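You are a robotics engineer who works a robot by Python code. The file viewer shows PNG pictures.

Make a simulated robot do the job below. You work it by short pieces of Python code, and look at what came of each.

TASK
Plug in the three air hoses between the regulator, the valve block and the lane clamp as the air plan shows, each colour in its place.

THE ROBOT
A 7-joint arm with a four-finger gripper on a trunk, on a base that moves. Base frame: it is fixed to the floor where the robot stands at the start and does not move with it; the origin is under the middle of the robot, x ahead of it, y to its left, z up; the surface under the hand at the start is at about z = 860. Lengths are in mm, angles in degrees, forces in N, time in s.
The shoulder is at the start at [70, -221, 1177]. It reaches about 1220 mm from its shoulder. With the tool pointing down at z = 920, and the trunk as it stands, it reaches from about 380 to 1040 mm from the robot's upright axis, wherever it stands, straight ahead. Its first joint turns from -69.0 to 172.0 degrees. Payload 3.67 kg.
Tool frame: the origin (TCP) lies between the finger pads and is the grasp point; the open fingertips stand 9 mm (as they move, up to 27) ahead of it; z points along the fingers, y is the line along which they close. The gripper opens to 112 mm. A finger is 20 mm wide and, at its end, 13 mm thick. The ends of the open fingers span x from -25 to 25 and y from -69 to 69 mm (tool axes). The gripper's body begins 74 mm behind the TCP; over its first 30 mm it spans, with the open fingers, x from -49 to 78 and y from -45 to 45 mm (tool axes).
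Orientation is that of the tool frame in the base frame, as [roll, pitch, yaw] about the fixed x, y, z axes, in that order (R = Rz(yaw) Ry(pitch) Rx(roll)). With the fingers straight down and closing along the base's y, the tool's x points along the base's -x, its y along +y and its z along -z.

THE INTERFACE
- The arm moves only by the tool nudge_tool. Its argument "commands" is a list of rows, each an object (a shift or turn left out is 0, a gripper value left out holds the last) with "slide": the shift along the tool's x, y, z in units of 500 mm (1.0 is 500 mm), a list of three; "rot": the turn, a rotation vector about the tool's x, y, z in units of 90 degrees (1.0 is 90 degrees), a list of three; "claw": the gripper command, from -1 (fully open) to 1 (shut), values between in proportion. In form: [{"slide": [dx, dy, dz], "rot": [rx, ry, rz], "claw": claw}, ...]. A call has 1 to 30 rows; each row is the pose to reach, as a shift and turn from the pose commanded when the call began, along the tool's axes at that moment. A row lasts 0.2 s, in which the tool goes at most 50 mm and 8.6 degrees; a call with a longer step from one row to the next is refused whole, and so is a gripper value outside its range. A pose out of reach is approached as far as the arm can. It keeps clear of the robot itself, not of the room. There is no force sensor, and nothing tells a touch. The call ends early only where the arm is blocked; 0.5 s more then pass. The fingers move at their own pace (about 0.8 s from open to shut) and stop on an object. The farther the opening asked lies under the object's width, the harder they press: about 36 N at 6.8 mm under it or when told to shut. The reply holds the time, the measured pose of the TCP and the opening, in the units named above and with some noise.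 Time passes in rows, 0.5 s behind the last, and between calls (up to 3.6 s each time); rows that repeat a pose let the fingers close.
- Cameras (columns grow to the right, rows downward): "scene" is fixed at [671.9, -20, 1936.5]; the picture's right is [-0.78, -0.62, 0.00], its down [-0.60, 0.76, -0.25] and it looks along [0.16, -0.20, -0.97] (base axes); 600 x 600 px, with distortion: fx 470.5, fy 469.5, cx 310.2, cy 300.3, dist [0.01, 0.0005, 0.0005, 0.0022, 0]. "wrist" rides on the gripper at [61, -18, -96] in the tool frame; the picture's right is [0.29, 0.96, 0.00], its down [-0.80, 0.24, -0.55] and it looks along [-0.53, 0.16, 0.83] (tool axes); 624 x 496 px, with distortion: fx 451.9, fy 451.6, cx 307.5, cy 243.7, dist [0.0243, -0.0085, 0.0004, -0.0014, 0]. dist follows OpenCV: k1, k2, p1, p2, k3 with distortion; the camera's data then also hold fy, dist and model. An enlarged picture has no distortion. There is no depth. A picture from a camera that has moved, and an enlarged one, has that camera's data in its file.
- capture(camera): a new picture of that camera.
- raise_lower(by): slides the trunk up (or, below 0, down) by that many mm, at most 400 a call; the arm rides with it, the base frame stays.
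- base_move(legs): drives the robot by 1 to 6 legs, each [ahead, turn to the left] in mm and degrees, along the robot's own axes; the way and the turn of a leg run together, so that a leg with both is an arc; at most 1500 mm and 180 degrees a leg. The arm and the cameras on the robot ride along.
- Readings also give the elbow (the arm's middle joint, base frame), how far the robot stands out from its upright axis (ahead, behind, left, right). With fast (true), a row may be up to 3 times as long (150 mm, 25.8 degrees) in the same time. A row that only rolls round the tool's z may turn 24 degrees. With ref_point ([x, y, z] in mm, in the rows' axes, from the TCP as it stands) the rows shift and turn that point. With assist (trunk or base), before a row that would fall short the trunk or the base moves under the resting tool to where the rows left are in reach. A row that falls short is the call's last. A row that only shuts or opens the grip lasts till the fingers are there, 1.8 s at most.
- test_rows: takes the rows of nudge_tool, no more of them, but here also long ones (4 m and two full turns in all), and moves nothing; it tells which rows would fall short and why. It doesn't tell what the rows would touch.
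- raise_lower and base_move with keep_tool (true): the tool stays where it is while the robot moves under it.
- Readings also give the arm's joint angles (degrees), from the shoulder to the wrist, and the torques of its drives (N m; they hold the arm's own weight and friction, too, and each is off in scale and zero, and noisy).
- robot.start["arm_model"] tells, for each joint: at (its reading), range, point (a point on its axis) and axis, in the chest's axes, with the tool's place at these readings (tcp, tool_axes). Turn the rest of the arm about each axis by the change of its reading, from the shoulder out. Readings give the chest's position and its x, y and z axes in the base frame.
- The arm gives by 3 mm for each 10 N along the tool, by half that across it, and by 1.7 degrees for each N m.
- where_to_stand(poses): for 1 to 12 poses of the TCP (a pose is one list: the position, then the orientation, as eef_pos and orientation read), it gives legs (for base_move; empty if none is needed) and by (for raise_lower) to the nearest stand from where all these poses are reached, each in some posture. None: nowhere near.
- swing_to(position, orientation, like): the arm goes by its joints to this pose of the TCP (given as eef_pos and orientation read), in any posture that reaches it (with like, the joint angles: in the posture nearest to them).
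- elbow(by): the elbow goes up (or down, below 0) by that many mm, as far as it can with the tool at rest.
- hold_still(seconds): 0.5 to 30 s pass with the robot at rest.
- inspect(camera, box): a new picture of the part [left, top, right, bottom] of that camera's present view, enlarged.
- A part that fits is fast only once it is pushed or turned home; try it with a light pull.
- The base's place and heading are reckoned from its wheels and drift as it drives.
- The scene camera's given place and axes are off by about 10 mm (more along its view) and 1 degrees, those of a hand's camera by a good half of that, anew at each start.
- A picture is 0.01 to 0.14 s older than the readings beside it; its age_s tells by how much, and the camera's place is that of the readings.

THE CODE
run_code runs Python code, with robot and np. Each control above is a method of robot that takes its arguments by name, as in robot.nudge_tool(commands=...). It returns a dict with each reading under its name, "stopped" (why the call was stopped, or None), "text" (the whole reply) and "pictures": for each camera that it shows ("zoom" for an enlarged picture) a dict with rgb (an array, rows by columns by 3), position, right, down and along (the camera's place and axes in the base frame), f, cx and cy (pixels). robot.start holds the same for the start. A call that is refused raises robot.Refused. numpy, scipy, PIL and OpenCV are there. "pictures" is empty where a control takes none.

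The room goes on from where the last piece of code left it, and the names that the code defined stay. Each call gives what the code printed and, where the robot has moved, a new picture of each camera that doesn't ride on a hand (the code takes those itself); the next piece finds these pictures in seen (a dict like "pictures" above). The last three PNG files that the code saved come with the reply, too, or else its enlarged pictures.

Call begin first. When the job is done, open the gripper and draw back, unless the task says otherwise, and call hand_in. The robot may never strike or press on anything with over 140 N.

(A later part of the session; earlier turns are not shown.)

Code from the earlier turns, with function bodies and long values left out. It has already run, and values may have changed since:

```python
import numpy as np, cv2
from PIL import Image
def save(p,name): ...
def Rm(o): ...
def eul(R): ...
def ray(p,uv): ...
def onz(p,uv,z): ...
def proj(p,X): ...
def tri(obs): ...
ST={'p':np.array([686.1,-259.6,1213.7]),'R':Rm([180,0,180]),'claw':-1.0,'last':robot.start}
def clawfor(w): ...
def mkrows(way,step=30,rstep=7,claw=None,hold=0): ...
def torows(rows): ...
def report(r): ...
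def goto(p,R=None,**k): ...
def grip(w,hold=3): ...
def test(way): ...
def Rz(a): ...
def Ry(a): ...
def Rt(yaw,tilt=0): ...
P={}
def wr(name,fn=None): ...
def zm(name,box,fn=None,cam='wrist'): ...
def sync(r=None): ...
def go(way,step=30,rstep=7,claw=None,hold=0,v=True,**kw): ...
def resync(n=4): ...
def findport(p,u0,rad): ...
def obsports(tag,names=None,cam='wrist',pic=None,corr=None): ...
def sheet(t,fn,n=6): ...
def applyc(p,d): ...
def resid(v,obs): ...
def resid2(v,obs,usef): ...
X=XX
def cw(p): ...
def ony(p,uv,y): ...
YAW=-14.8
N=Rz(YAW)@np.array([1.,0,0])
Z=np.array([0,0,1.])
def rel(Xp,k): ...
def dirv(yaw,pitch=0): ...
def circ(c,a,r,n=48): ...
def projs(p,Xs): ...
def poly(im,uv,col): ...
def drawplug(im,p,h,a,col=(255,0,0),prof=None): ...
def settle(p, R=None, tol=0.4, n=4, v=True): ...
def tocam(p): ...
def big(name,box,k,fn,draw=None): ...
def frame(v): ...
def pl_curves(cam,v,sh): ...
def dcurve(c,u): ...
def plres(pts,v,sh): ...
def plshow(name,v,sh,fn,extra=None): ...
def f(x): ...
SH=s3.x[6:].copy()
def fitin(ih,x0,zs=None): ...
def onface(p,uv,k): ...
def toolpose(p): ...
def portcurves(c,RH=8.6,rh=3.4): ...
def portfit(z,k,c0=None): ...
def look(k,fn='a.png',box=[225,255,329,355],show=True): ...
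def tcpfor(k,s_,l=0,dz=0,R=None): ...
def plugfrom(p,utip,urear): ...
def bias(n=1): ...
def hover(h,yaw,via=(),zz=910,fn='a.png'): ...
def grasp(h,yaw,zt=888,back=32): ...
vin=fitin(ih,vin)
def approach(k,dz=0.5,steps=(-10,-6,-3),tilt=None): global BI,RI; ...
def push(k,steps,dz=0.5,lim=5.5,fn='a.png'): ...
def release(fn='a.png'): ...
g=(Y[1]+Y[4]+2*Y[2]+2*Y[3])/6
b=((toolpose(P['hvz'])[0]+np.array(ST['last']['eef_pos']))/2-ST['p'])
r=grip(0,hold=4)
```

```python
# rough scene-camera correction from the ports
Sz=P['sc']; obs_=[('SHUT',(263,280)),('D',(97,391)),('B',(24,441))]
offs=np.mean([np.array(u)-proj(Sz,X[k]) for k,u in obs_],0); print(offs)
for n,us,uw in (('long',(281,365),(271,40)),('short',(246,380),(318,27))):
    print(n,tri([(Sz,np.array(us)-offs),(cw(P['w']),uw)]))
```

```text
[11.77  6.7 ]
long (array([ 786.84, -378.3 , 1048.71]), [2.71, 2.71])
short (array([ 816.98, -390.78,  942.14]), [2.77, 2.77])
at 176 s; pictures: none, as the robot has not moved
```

```python
go([([830,-440,1255],Rt(-120))],step=7,rstep=3,hold=3)
go([([830,-440,1215],Rt(-120)),([790,-425,1160],Rt(-120))],step=8,rstep=3,hold=1)
zm('sc',[280,100,500,340],'a.png',cam='scene'); wr('w','b.png')
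```

```text
t 182.2 pos [832.2, -440.1, 1255.0] ori [-179.8, 0.1, 60.4] w 4.3 err [ 2.2 -0.1  0. ] [0.01 0.22 0.4 ] stop None
t 185.4 pos [791.6, -426.0, 1160.6] ori [-179.9, 0.1, 60.4] w 4.3 err [ 1.6 -1.   0.6] [-0.04  0.14  0.4 ] stop None
at 186 s; pictures: scene, a.png, b.png
```

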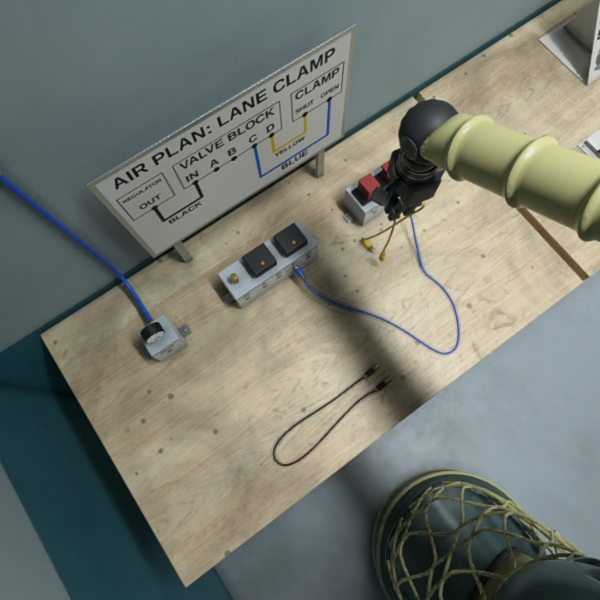

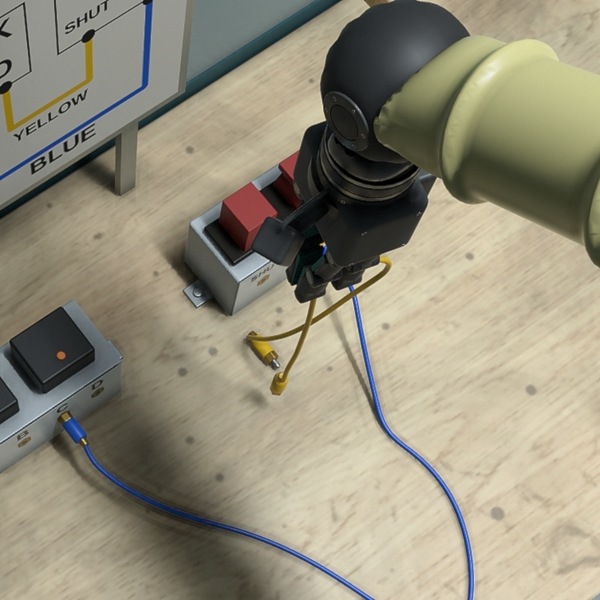

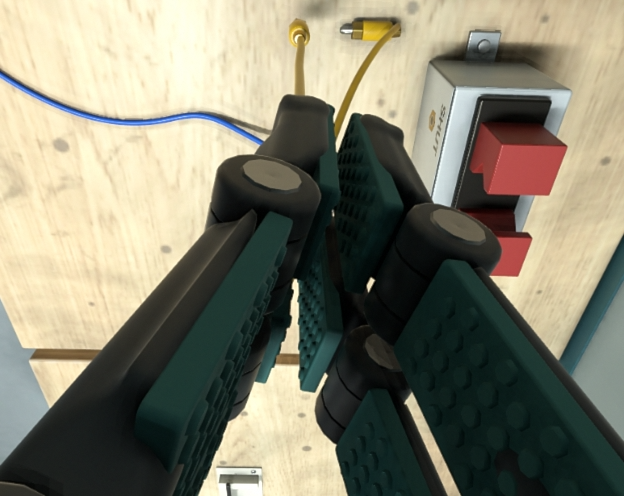

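```python
go([([810,-425,1230],Rt(-120)),([860,-425,1235],Rt(-120))],step=8,rstep=3,hold=3)
zm('sc',[280,100,500,340],cam='scene'); i1=P['sc']['rgb']; w1=wr('w')['rgb']
go([([850,-425,1212],Rt(-120)),([770,-415,1180],Rt(-120))],step=8,rstep=3,hold=1)
zm('sc',[280,100,500,340],cam='scene'); i2=P['sc']['rgb']; w2=wr('w')['rgb']
Image.fromarray(np.hstack([i1,i2])).save('a.png');Image.fromarray(np.hstack([w1,w2])).save('b.png')
```

```text
t 193.8 pos [861.9, -425.6, 1234.1] ori [-179.8, 0.1, 60.4] w 4.3 err [ 1.9 -0.6 -0.9] [0.01 0.22 0.4 ] stop None
t 197.7 pos [771.0, -416.1, 1180.4] ori [-179.9, 0.1, 60.4] w 4.3 err [ 1.  -1.1  0.4] [-0.04  0.14  0.4 ] stop None
at 198 s; pictures: scene, a.png, b.png
```

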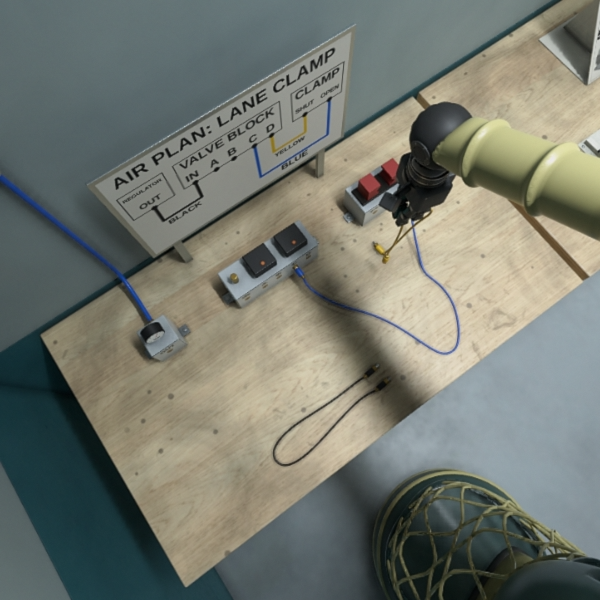

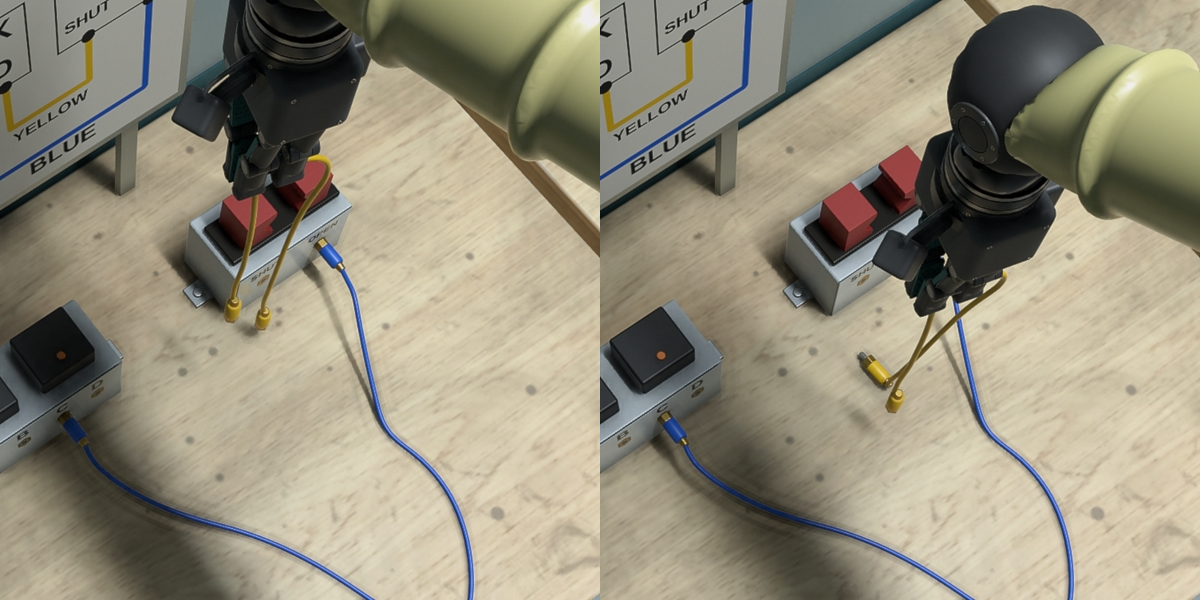

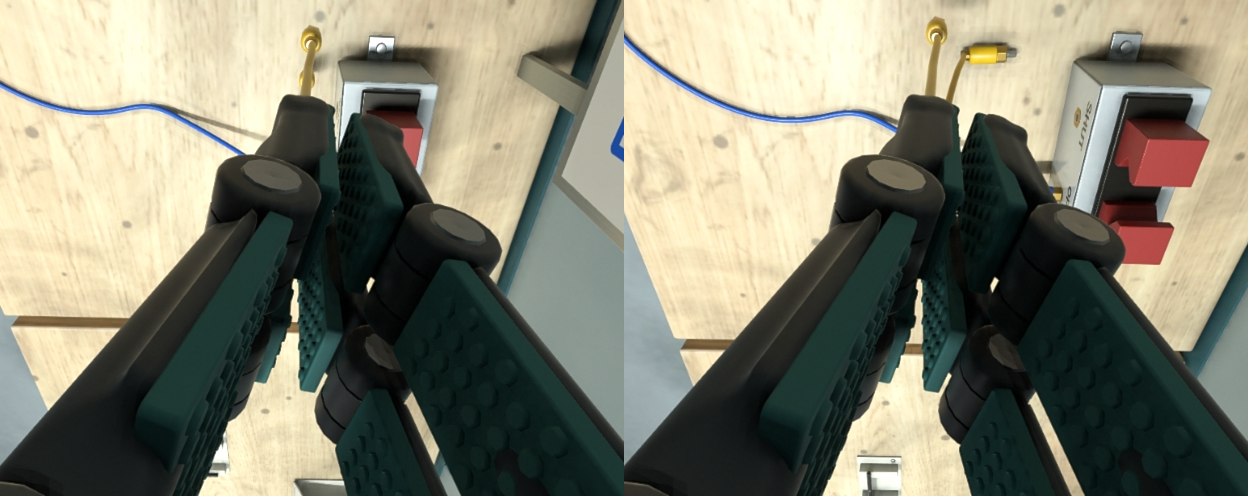

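```python
go([([800,-360,1150],Rt(-120)),([805,-358,1115],Rt(-120))],step=8,rstep=3,hold=3)
zm('sc',[280,130,500,370],cam='scene'); i1=P['sc']['rgb']; w1=wr('w')['rgb']
go([([730,-352,1080],Rt(-125))],step=8,rstep=3,hold=1)
zm('sc',[280,130,500,370],cam='scene'); i2=P['sc']['rgb']; w2=wr('w')['rgb']
Image.fromarray(np.hstack([i1,i2])).save('a.png');Image.fromarray(np.hstack([w1,w2])).save('b.png')
```

```text
t 205.2 pos [805.5, -359.4, 1114.9] ori [-179.9, 0.1, 60.4] w 4.3 err [ 0.5 -1.4 -0.1] [-0.04  0.14  0.4 ] stop None
t 208.0 pos [730.9, -353.6, 1080.1] ori [179.6, -0.1, 55.3] w 4.3 err [ 0.9 -1.6  0.1] [-0.15 -0.39  0.3 ] stop None
at 208 s; pictures: scene, a.png, b.png
```

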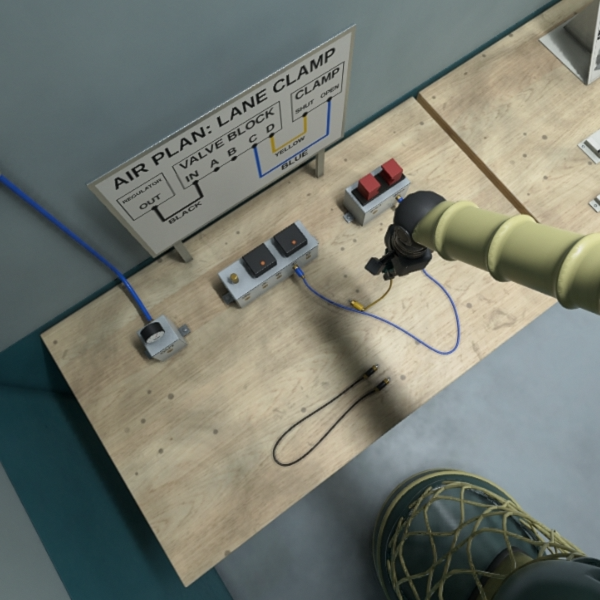

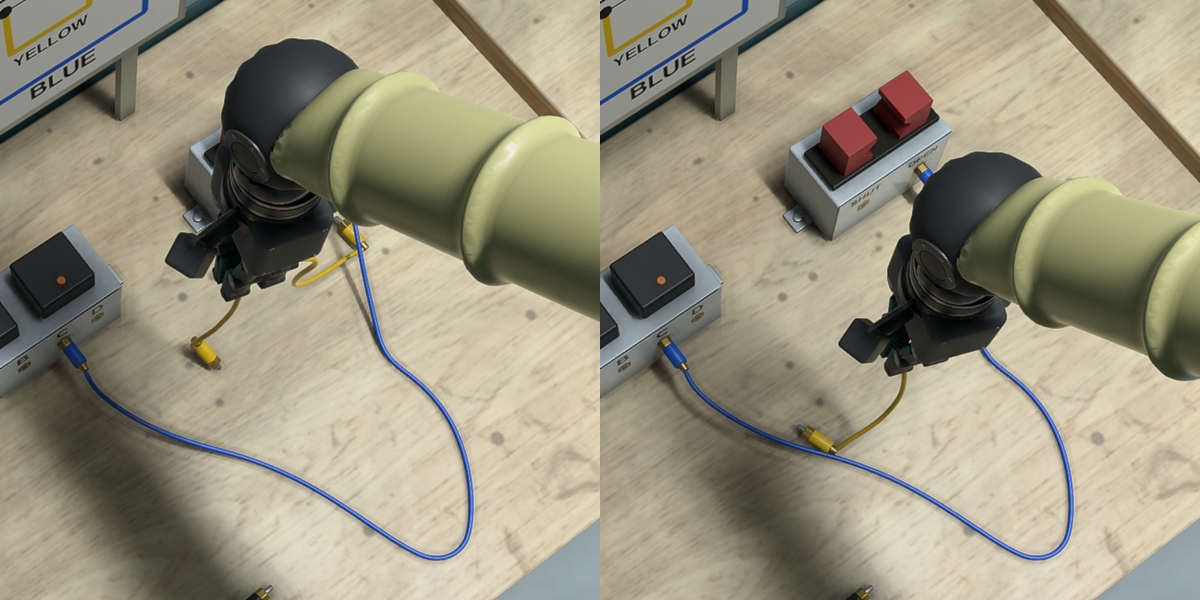

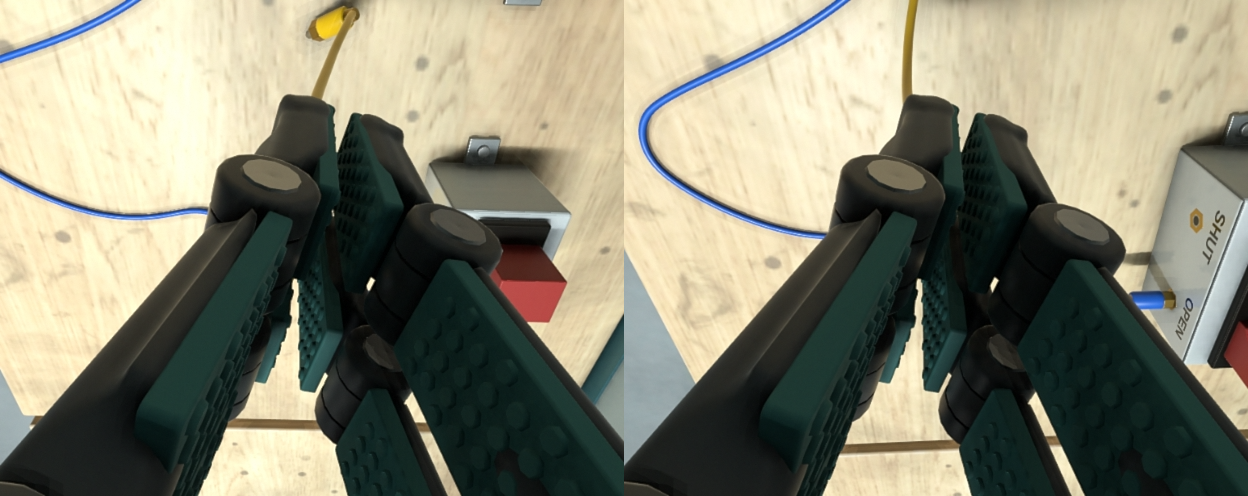

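```python
go([([700,-395,1080],Rt(-145))],step=8,rstep=3,hold=1)
zm('sc',[280,150,500,390],cam='scene'); i1=P['sc']['rgb']; w1=wr('w')['rgb']
go([([630,-400,1030],Rt(-160))],step=8,rstep=3,hold=1)
zm('sc',[280,150,500,390],cam='scene'); i2=P['sc']['rgb']; w2=wr('w')['rgb']
Image.fromarray(np.hstack([i1,i2])).save('a.png');Image.fromarray(np.hstack([w1,w2])).save('b.png'); print(ST['last']['joint angles'])
```

```text
t 213.9 pos [701.0, -396.2, 1081.2] ori [179.9, -0.1, 35.0] w 4.3 err [ 1.  -1.2  1.2] [-0.02 -0.14 -0.  ] stop None
t 217.0 pos [630.1, -402.4, 1029.0] ori [179.8, -0.1, 20.2] w 4.5 err [ 0.1 -2.4 -1. ] [-0.15 -0.16  0.2 ] stop None
[151.7, 4.0, -18.8, 116.0, 9.0, -36.2, 134.0]
at 217 s; pictures: scene, a.png, b.png
```

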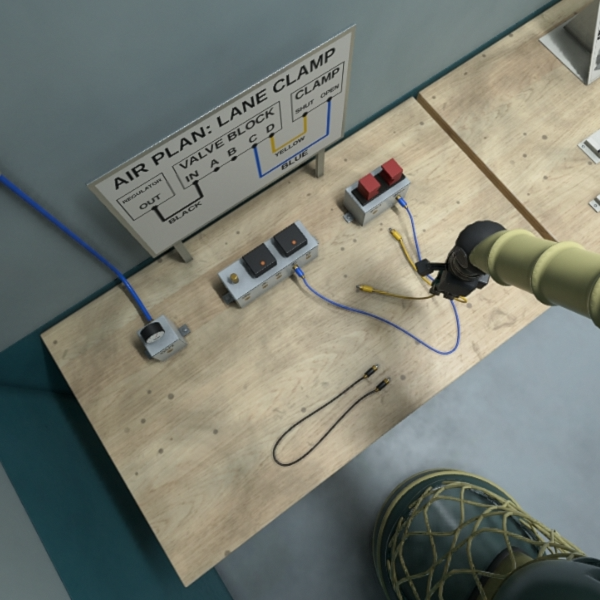

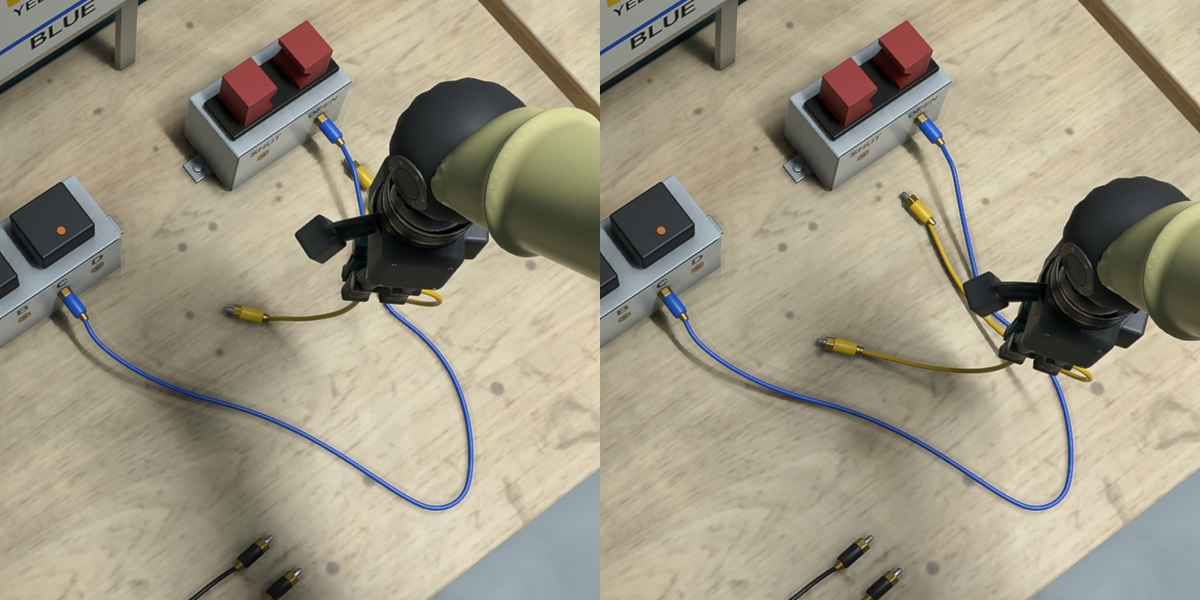

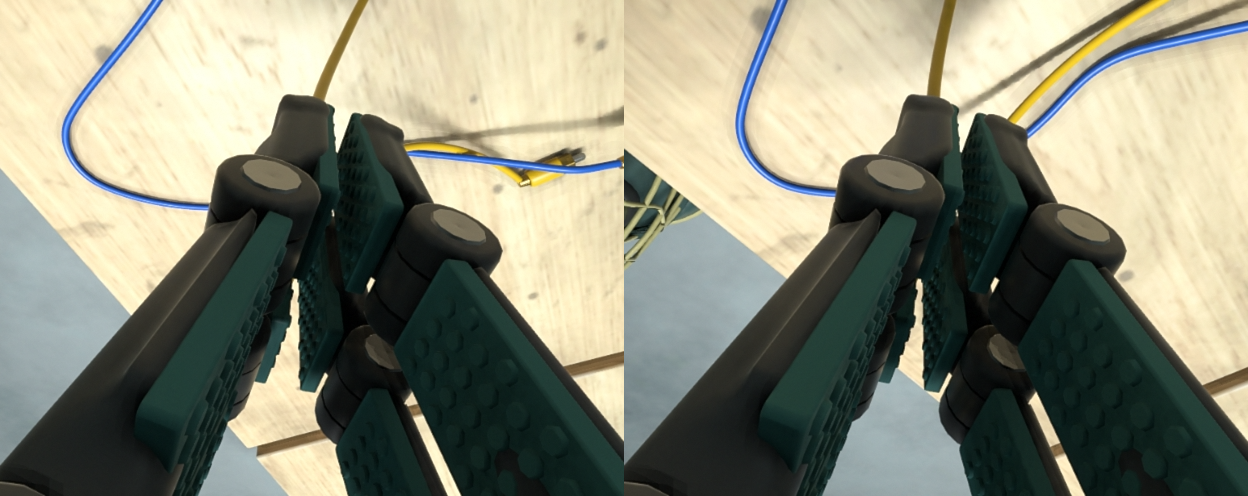

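```python
way=[([585,-392,985],Rt(-165)),([555,-388,940],Rt(-168)),([545,-386,900],Rt(-170))]
print(test(way))
go(way[:2],step=8,rstep=3,hold=1)
zm('sc',[300,170,520,410],cam='scene'); i1=P['sc']['rgb']; w1=wr('w')['rgb']
Image.fromarray(i1).save('a.png');Image.fromarray(w1).save('b.png'); print(ST['last']['joint angles'])
```

```text
every row is in reach
t 224.4 pos [556.4, -389.6, 940.4] ori [180.0, -0.2, 12.5] w 3.8 err [ 1.4 -1.6  0.4] [ 0.04 -0.2   0.5 ] stop None
[147.8, 5.9, -18.8, 126.8, 14.4, -21.3, 135.1]
at 225 s; pictures: scene, a.png, b.png
```

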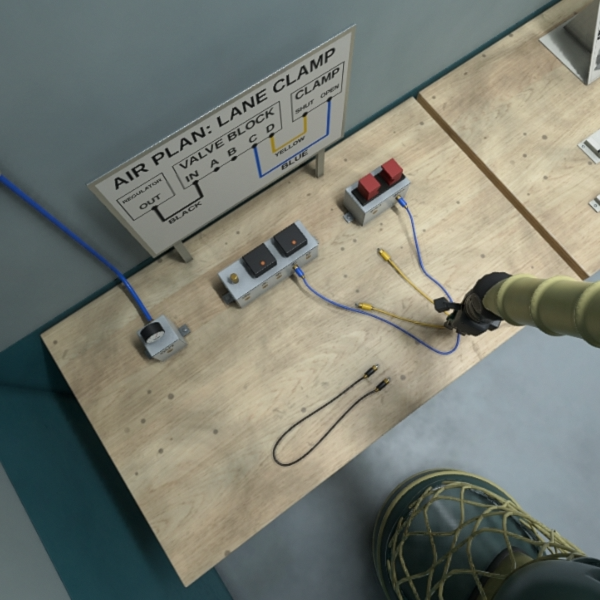

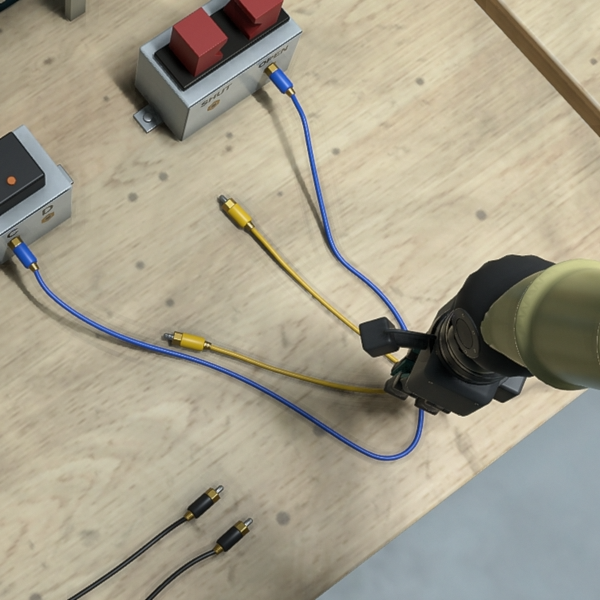

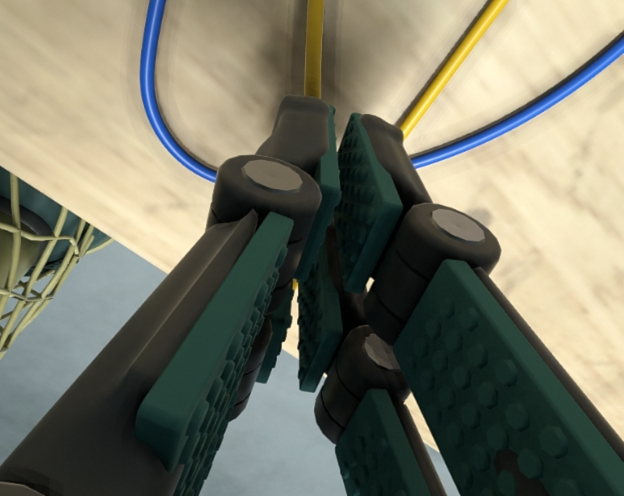

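```python
go([([556,-395,935],Rt(-180)),([556,-398,930],Rt(-192))],step=8,rstep=3,hold=1)
zm('sc',[300,170,520,410],'a.png',cam='scene'); print(ST['last']['joint angles'])
```

```text
t 230.5 pos [558.4, -399.7, 930.1] ori [-180.0, -0.1, -11.8] w 4.5 err [ 2.4 -1.7  0.1] [-0.02 -0.1   0.2 ] stop None
[145.5, 3.8, -21.1, 126.1, 24.2, -21.8, 149.5]
at 231 s; pictures: scene, a.png
```

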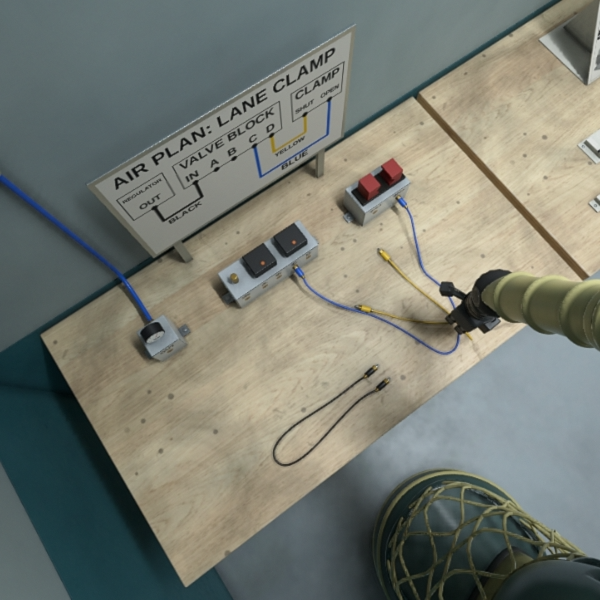

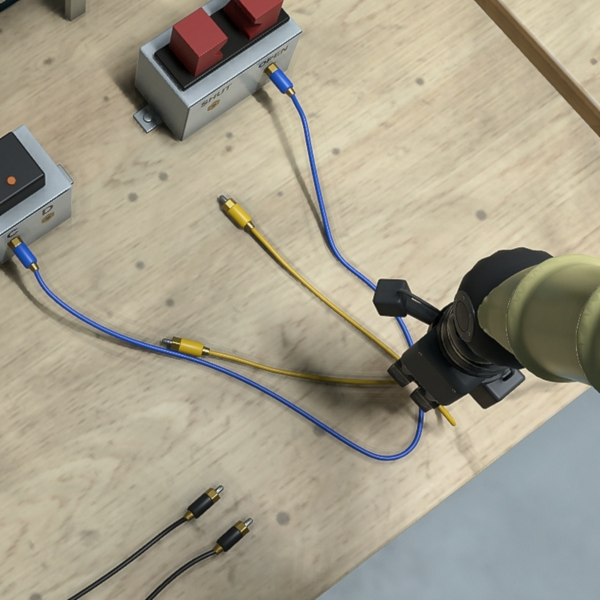

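```python
go([([552,-405,897],Rt(-175))],step=8,rstep=3,hold=1)
grip(24,hold=2)
goto(ST['p']+Z*90,step=15)
go([([600,-400,1030],Rt(-90)),([620,-400,1040],Rt(YAW))],claw=-1,rstep=8)
wr('y5','a.png'); zm('sc',[300,170,520,410],'b.png',cam='scene')
```

```text
t 236.2 pos [552.9, -407.4, 898.3] ori [-179.9, 0.0, 5.1] w 4.5 err [ 0.9 -2.4  1.3] [0.1  0.01 0.1 ] stop None
t 237.2 pos [553.1, -407.7, 898.1] ori [-179.9, 0.0, 5.0] w 23.5 err [ 1.1 -2.7  1.1] [0.1  0.01 0.  ] stop None
t 238.9 pos [552.5, -405.1, 987.6] ori [-179.9, 0.0, 5.0] w 23.5 err [ 0.5 -0.1  0.6] [0.1  0.01 0.  ] stop None
t 243.4 pos [621.7, -402.7, 1041.2] ori [179.9, 0.1, 165.4] w 112.1 err [ 1.7 -2.7  1.2] [ 0.07 -0.12  0.2 ] stop None
at 243 s; pictures: scene, a.png, b.png
```

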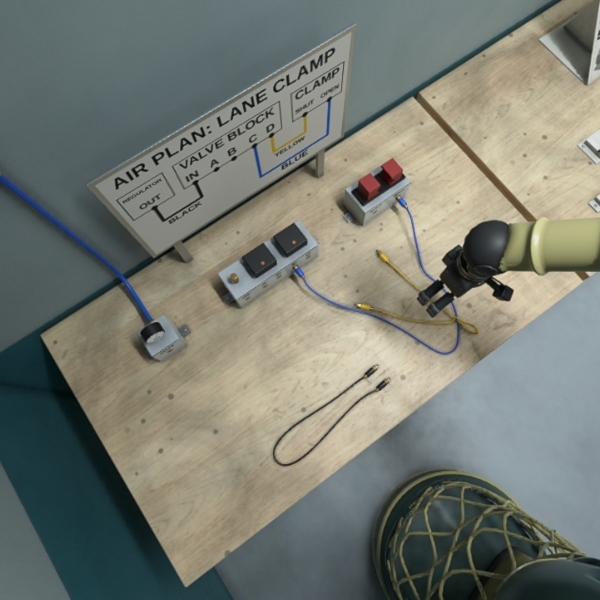

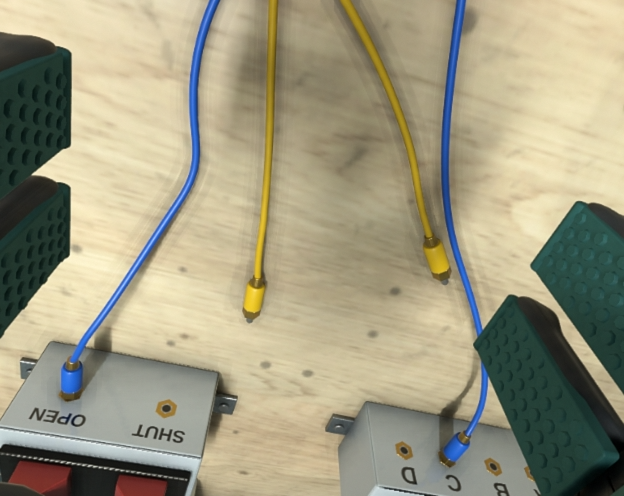

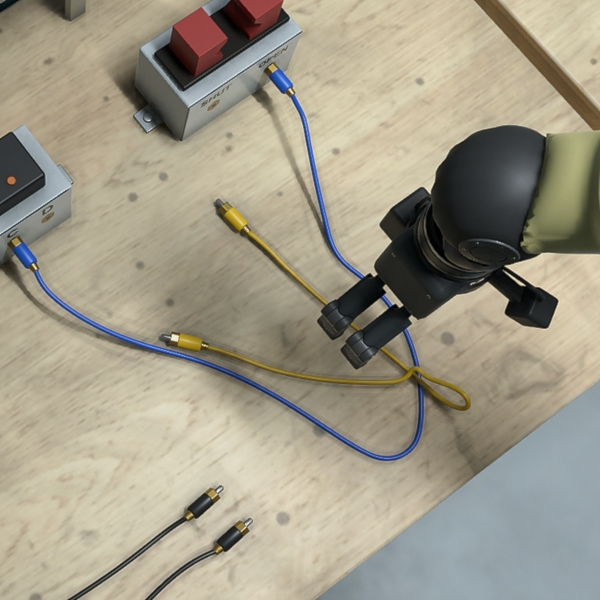

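```python
goto([590,-420,1000],Rt(-150),rstep=8)
p=wr('y6','a.png'); u=proj(cw(p),[540,-420,865]); zm('y6z',[u[0]-130,u[1]-110,u[0]+130,u[1]+110],'b.png')
```

```text
t 247.1 pos [592.5, -422.9, 1000.1] ori [-179.9, -0.1, 29.9] w 112.1 err [ 2.5 -2.9  0.1] [ 0.14 -0.04 -0.1 ] stop None
at 247 s; pictures: scene, a.png, b.png
```

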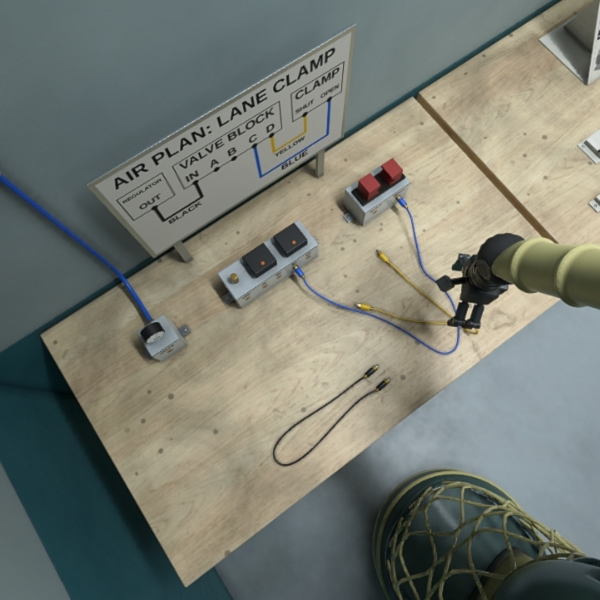

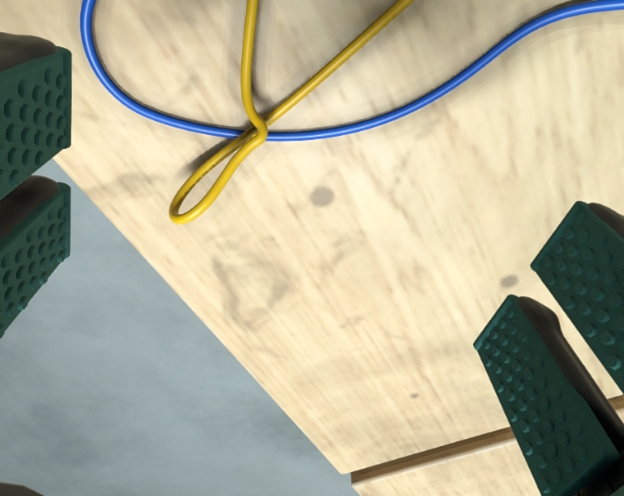

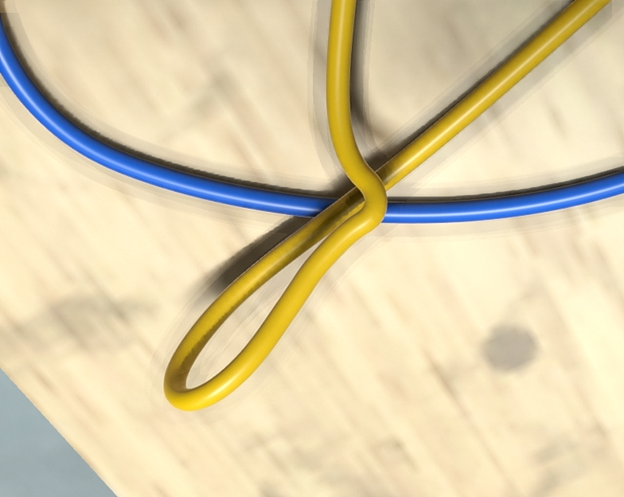

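```python
h,yaw=plugfrom(P['y5'],(249,321),(259,277))
hover(h,yaw,via=[([700,-440,1000],Rt(-60))])
```

```text
len 44.9 h [ 806.13 -440.77  867.  ] yaw -11.3
t 252.7 pos [775.3, -435.2, 912.2] ori [180.0, 0.3, 168.9] w 27.7 err [ 1.51 -2.25  2.2 ] [-0.06 -0.29  0.15] stop None
cam tcp [ 775.56 -434.04  911.44] read [775.3, -435.2, 912.2] want [ 774.75 -434.52  910.  ] [132.5, 34.0, 10.9, 93.8, -44.9, -46.3, 26.6]
at 253 s; pictures: scene, a.png
```

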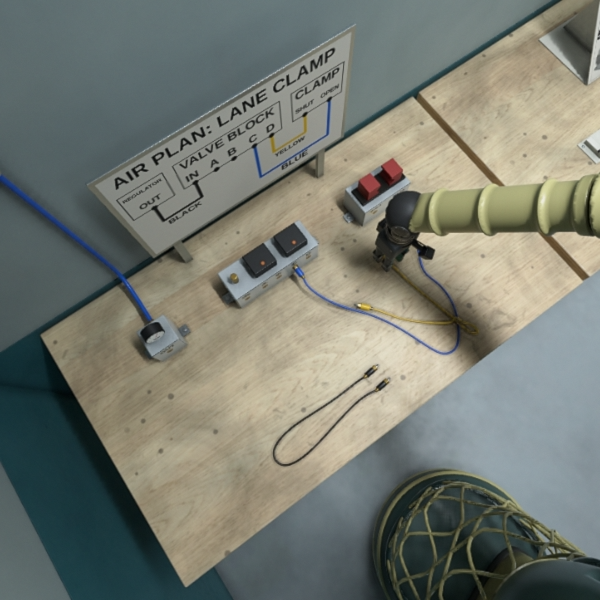

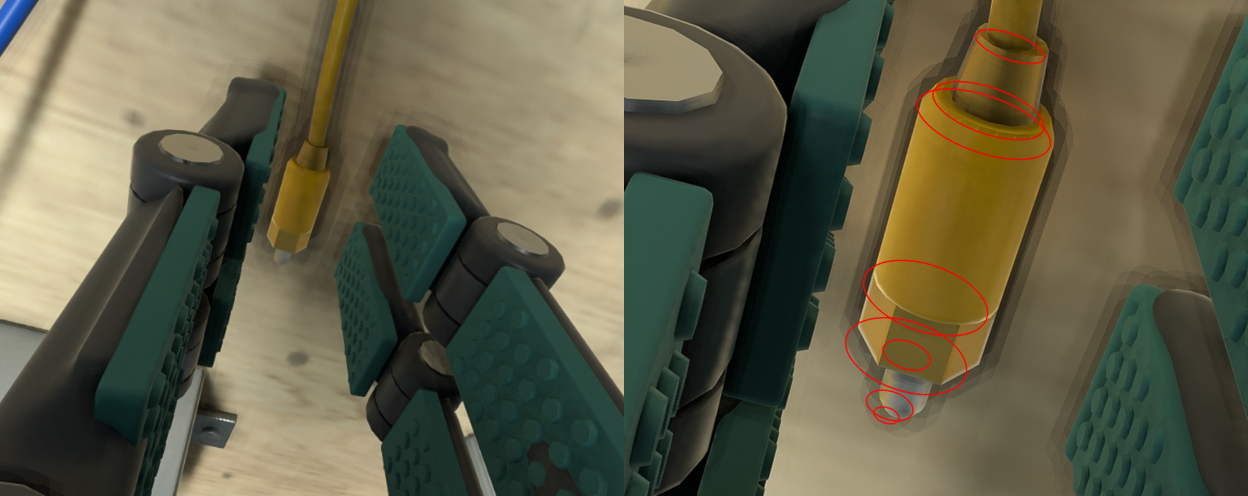

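```python
h=h+dirv(yaw+90)*1.0; yaw+=2
goto(ST['p'],Rt(yaw),v=False)
grasp(h,yaw,back=32.5)
assert 12.5<ST['last']['gripper_width']<15.5
go([(X['SHUT']-N*70+Z*25,Rt(YAW,1)),(X['SHUT']-N*62+Z*23,Rt(YAW,1))],step=15,rstep=5,hold=1)
z=zm('ih2',[235,245,339,345]); big('ih2',[200,120,460,360],4,'b.png')
z=zm('ih1',[240,190,370,340]); wr('w','c.png')
```

```text
t 254.1 pos [775.0, -435.0, 887.1] ori [179.9, 0.1, 170.7] w 27.7 err [ 2.29 -2.31  0.72] [ 0.08 -0.11 -0.05] stop None
t 255.7 pos [774.8, -435.1, 886.6] ori [179.9, 0.1, 170.7] w 14.1 err [ 2.09 -2.41  0.22] [ 0.08 -0.11 -0.05] stop None
t 256.9 pos [774.0, -433.4, 920.9] ori [179.9, 0.0, 170.8] w 14.1 err [ 1.29 -0.71 -0.48] [ 0.1  -0.02  0.05] stop None
t 258.6 pos [812.2, -489.3, 926.2] ori [-179.7, 1.2, 165.6] w 14.1 err [ 1.43 -1.78 -1.14] [-0.34 -0.12  0.39] stop None
at 259 s; pictures: scene, a.png, b.png, c.png
```

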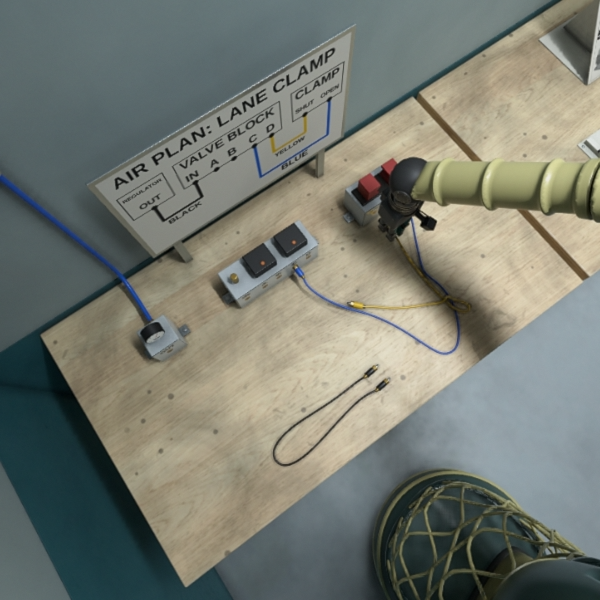

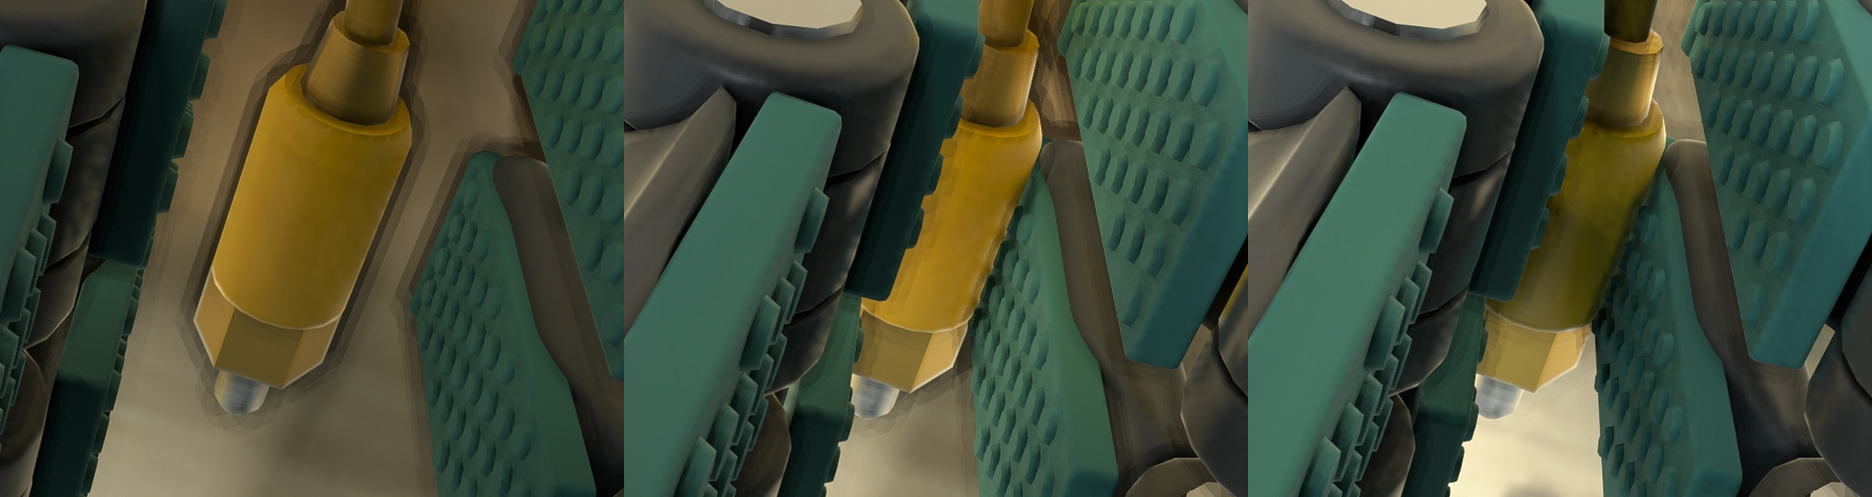

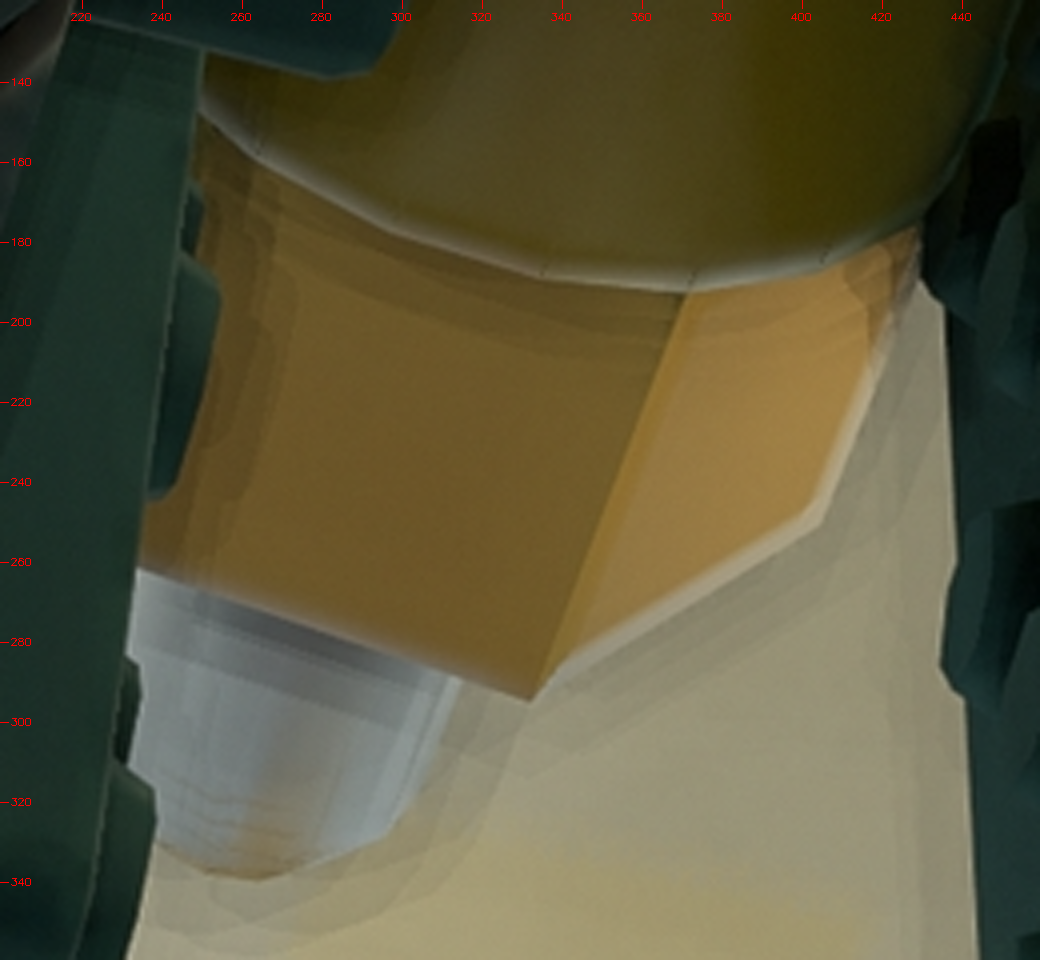

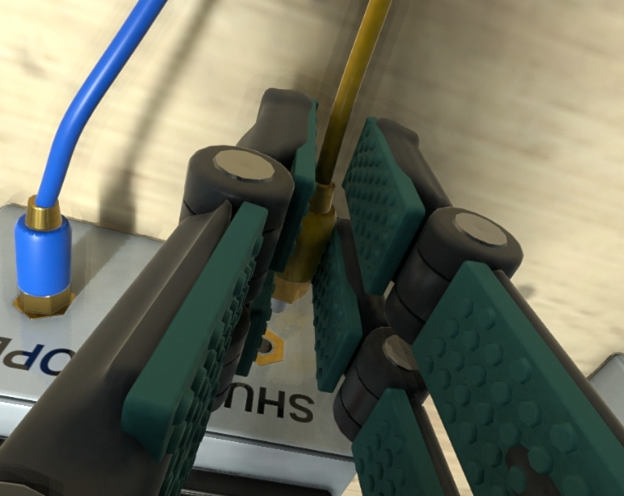

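```python
ih={'ih2':dict(V2=[(333,295)],V3=[(405,250)],E2=[(373,193)],E3=[(424,197)],arc=[(250,148),(264,160),(297,178),(335,190),(372,193),(405,188),(428,176)],stemR=[(315,289),(298,328)],tip=[(252,338),(265,340)])}
vin=fitin(ih,vin); plshow('ih2',vin,SH,'b.png')
approach('SHUT',dz=1.0)
```

```text
pose [-29.94   0.34  19.88  -0.67   0.2   -8.22] sd [0.75 0.19 0.87 0.17 0.31 0.4 ] rms 0.7045582682430007 tip [-39.25   0.23  19.85]
tip [-10.82  -0.31   1.9 ] | bias [ 0.93 -1.77 -0.4 ] cam [ 1.27 -2.57 -1.38] read [ 0.89 -2.16  0.63] nE 44 ori [-179.9, -0.1, 165.8] tq [41.12, -19.25, 2.69, -11.95, -0.39, 0.37, 0.1]
tip [-5.35  0.92  2.51] | bias [ 1.51 -0.98  0.95] cam [ 2.93 -0.07  0.57] read [0.46 0.46 2.07] nE 31 ori [-179.9, -0.1, 165.8] tq [41.32, -18.69, 3.17, -11.89, -0.47, 0.26, 0.04]
tip [-2.89  0.04  0.72] | bias [ 1.33 -1.36  0.02] cam [ 0.82 -0.28  0.46] read [ 1.95 -0.93 -0.05] nE 37 ori [-179.9, -0.1, 165.8] tq [40.67, -18.39, 3.21, -11.79, -0.3, 0.31, 0.09]
at 261 s; pictures: scene, b.png, a.png
```

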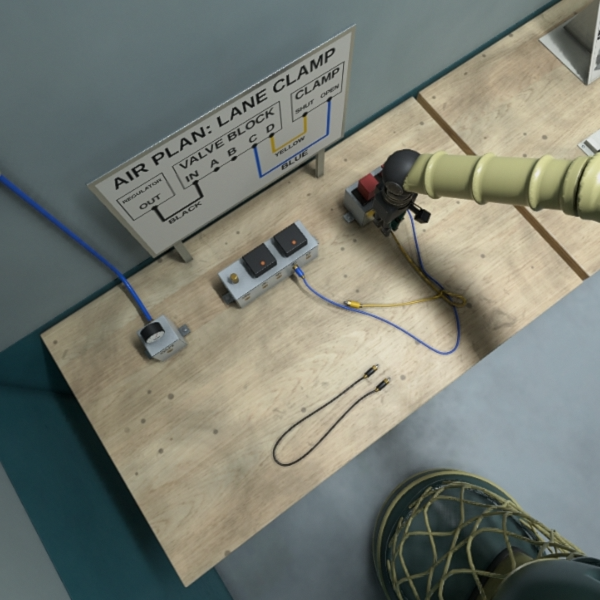

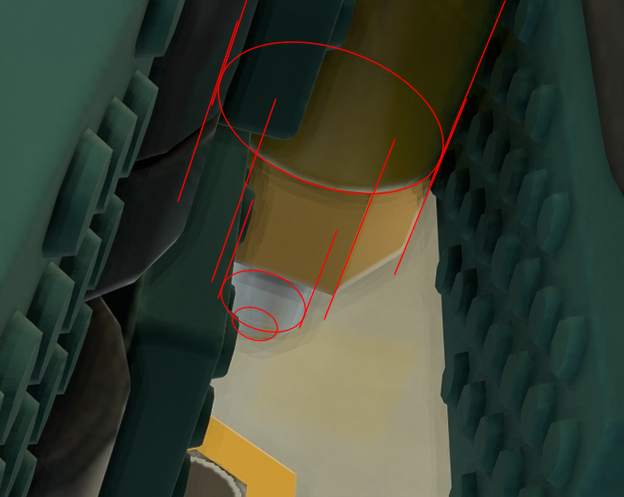

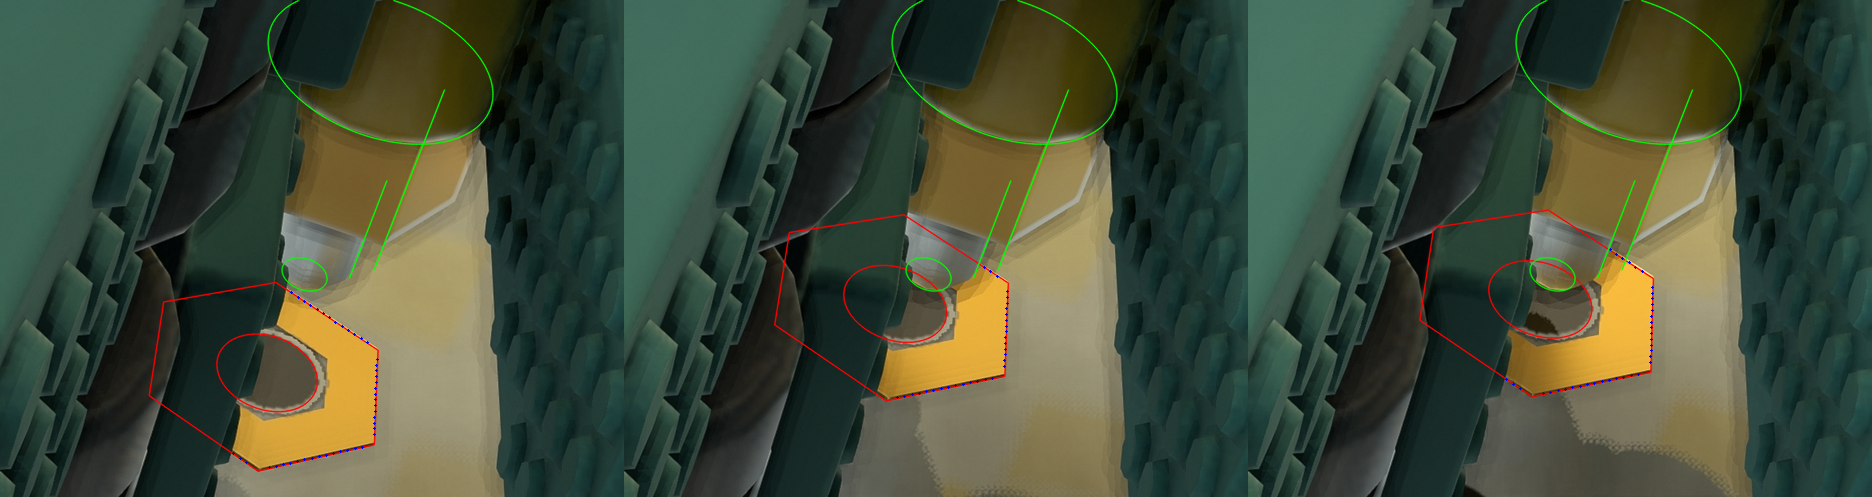

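```python
push('SHUT',(0,3,6,9,12,14,15.5,17),dz=1.0,lim=5.2)
```

```text
0 tip [ 0.24 -0.05  0.43] | bias [ 1.54 -1.43 -0.44] cam [ 2.7  -0.34  0.16] read [ 1.79 -1.49  0.35] nE 24 ori [179.9, -0.2, 165.7] tq [42.84, -20.6, 3.87, -12.9, -0.25, 0.76, -0.02]
3 tip [ 2.43 -0.03  0.21] | bias [ 0.74 -1.39 -0.61] cam [ 2.22 -1.39  0.08] read [ 0.54 -1.45 -0.25] nE 31 ori [179.9, -0.3, 165.7] tq [43.11, -19.79, 3.96, -13.98, -0.53, 1.58, 0.05]
6 tip [ 4.15 -0.12  0.42] | bias [-0.44 -1.37 -0.22] cam [-0.08 -1.87  0.48] read [ 0.33 -1.85 -0.15] nE 27 ori [-179.9, -0.5, 165.7] tq [44.3, -20.92, 4.9, -15.8, -0.76, 3.09, -0.08]
9 tip [ 4.89 -0.18  0.78] | bias [-2.64 -1.43  0.27] cam [-3.3  -1.45 -0.72] read [-2.77 -1.46  0.55] nE 29 ori [-179.9, -0.6, 165.6] tq [45.56, -21.8, 5.37, -16.8, -0.68, 4.11, -0.13]
12 tip [ 9.18 -0.09  0.27] | bias [-1.4  -1.26 -0.35] cam [-1.32 -1.26 -0.16] read [-0.63 -1.75  0.05] nE 18 ori [-179.9, -0.4, 165.6] tq [44.36, -21.33, 5.07, -15.9, -0.55, 3.68, -0.15]
14 tip [ 9.25 -0.08  0.22] | bias [-3.22 -1.36 -0.2 ] cam [-2.94 -1.83 -0.04] read [-2.5  -1.83  0.25] nE 17 ori [-179.9, -0.9, 165.7] tq [46.9, -21.59, 6.19, -20.27, -1.22, 5.44, -0.14]
at 266 s; pictures: scene, a.png
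```

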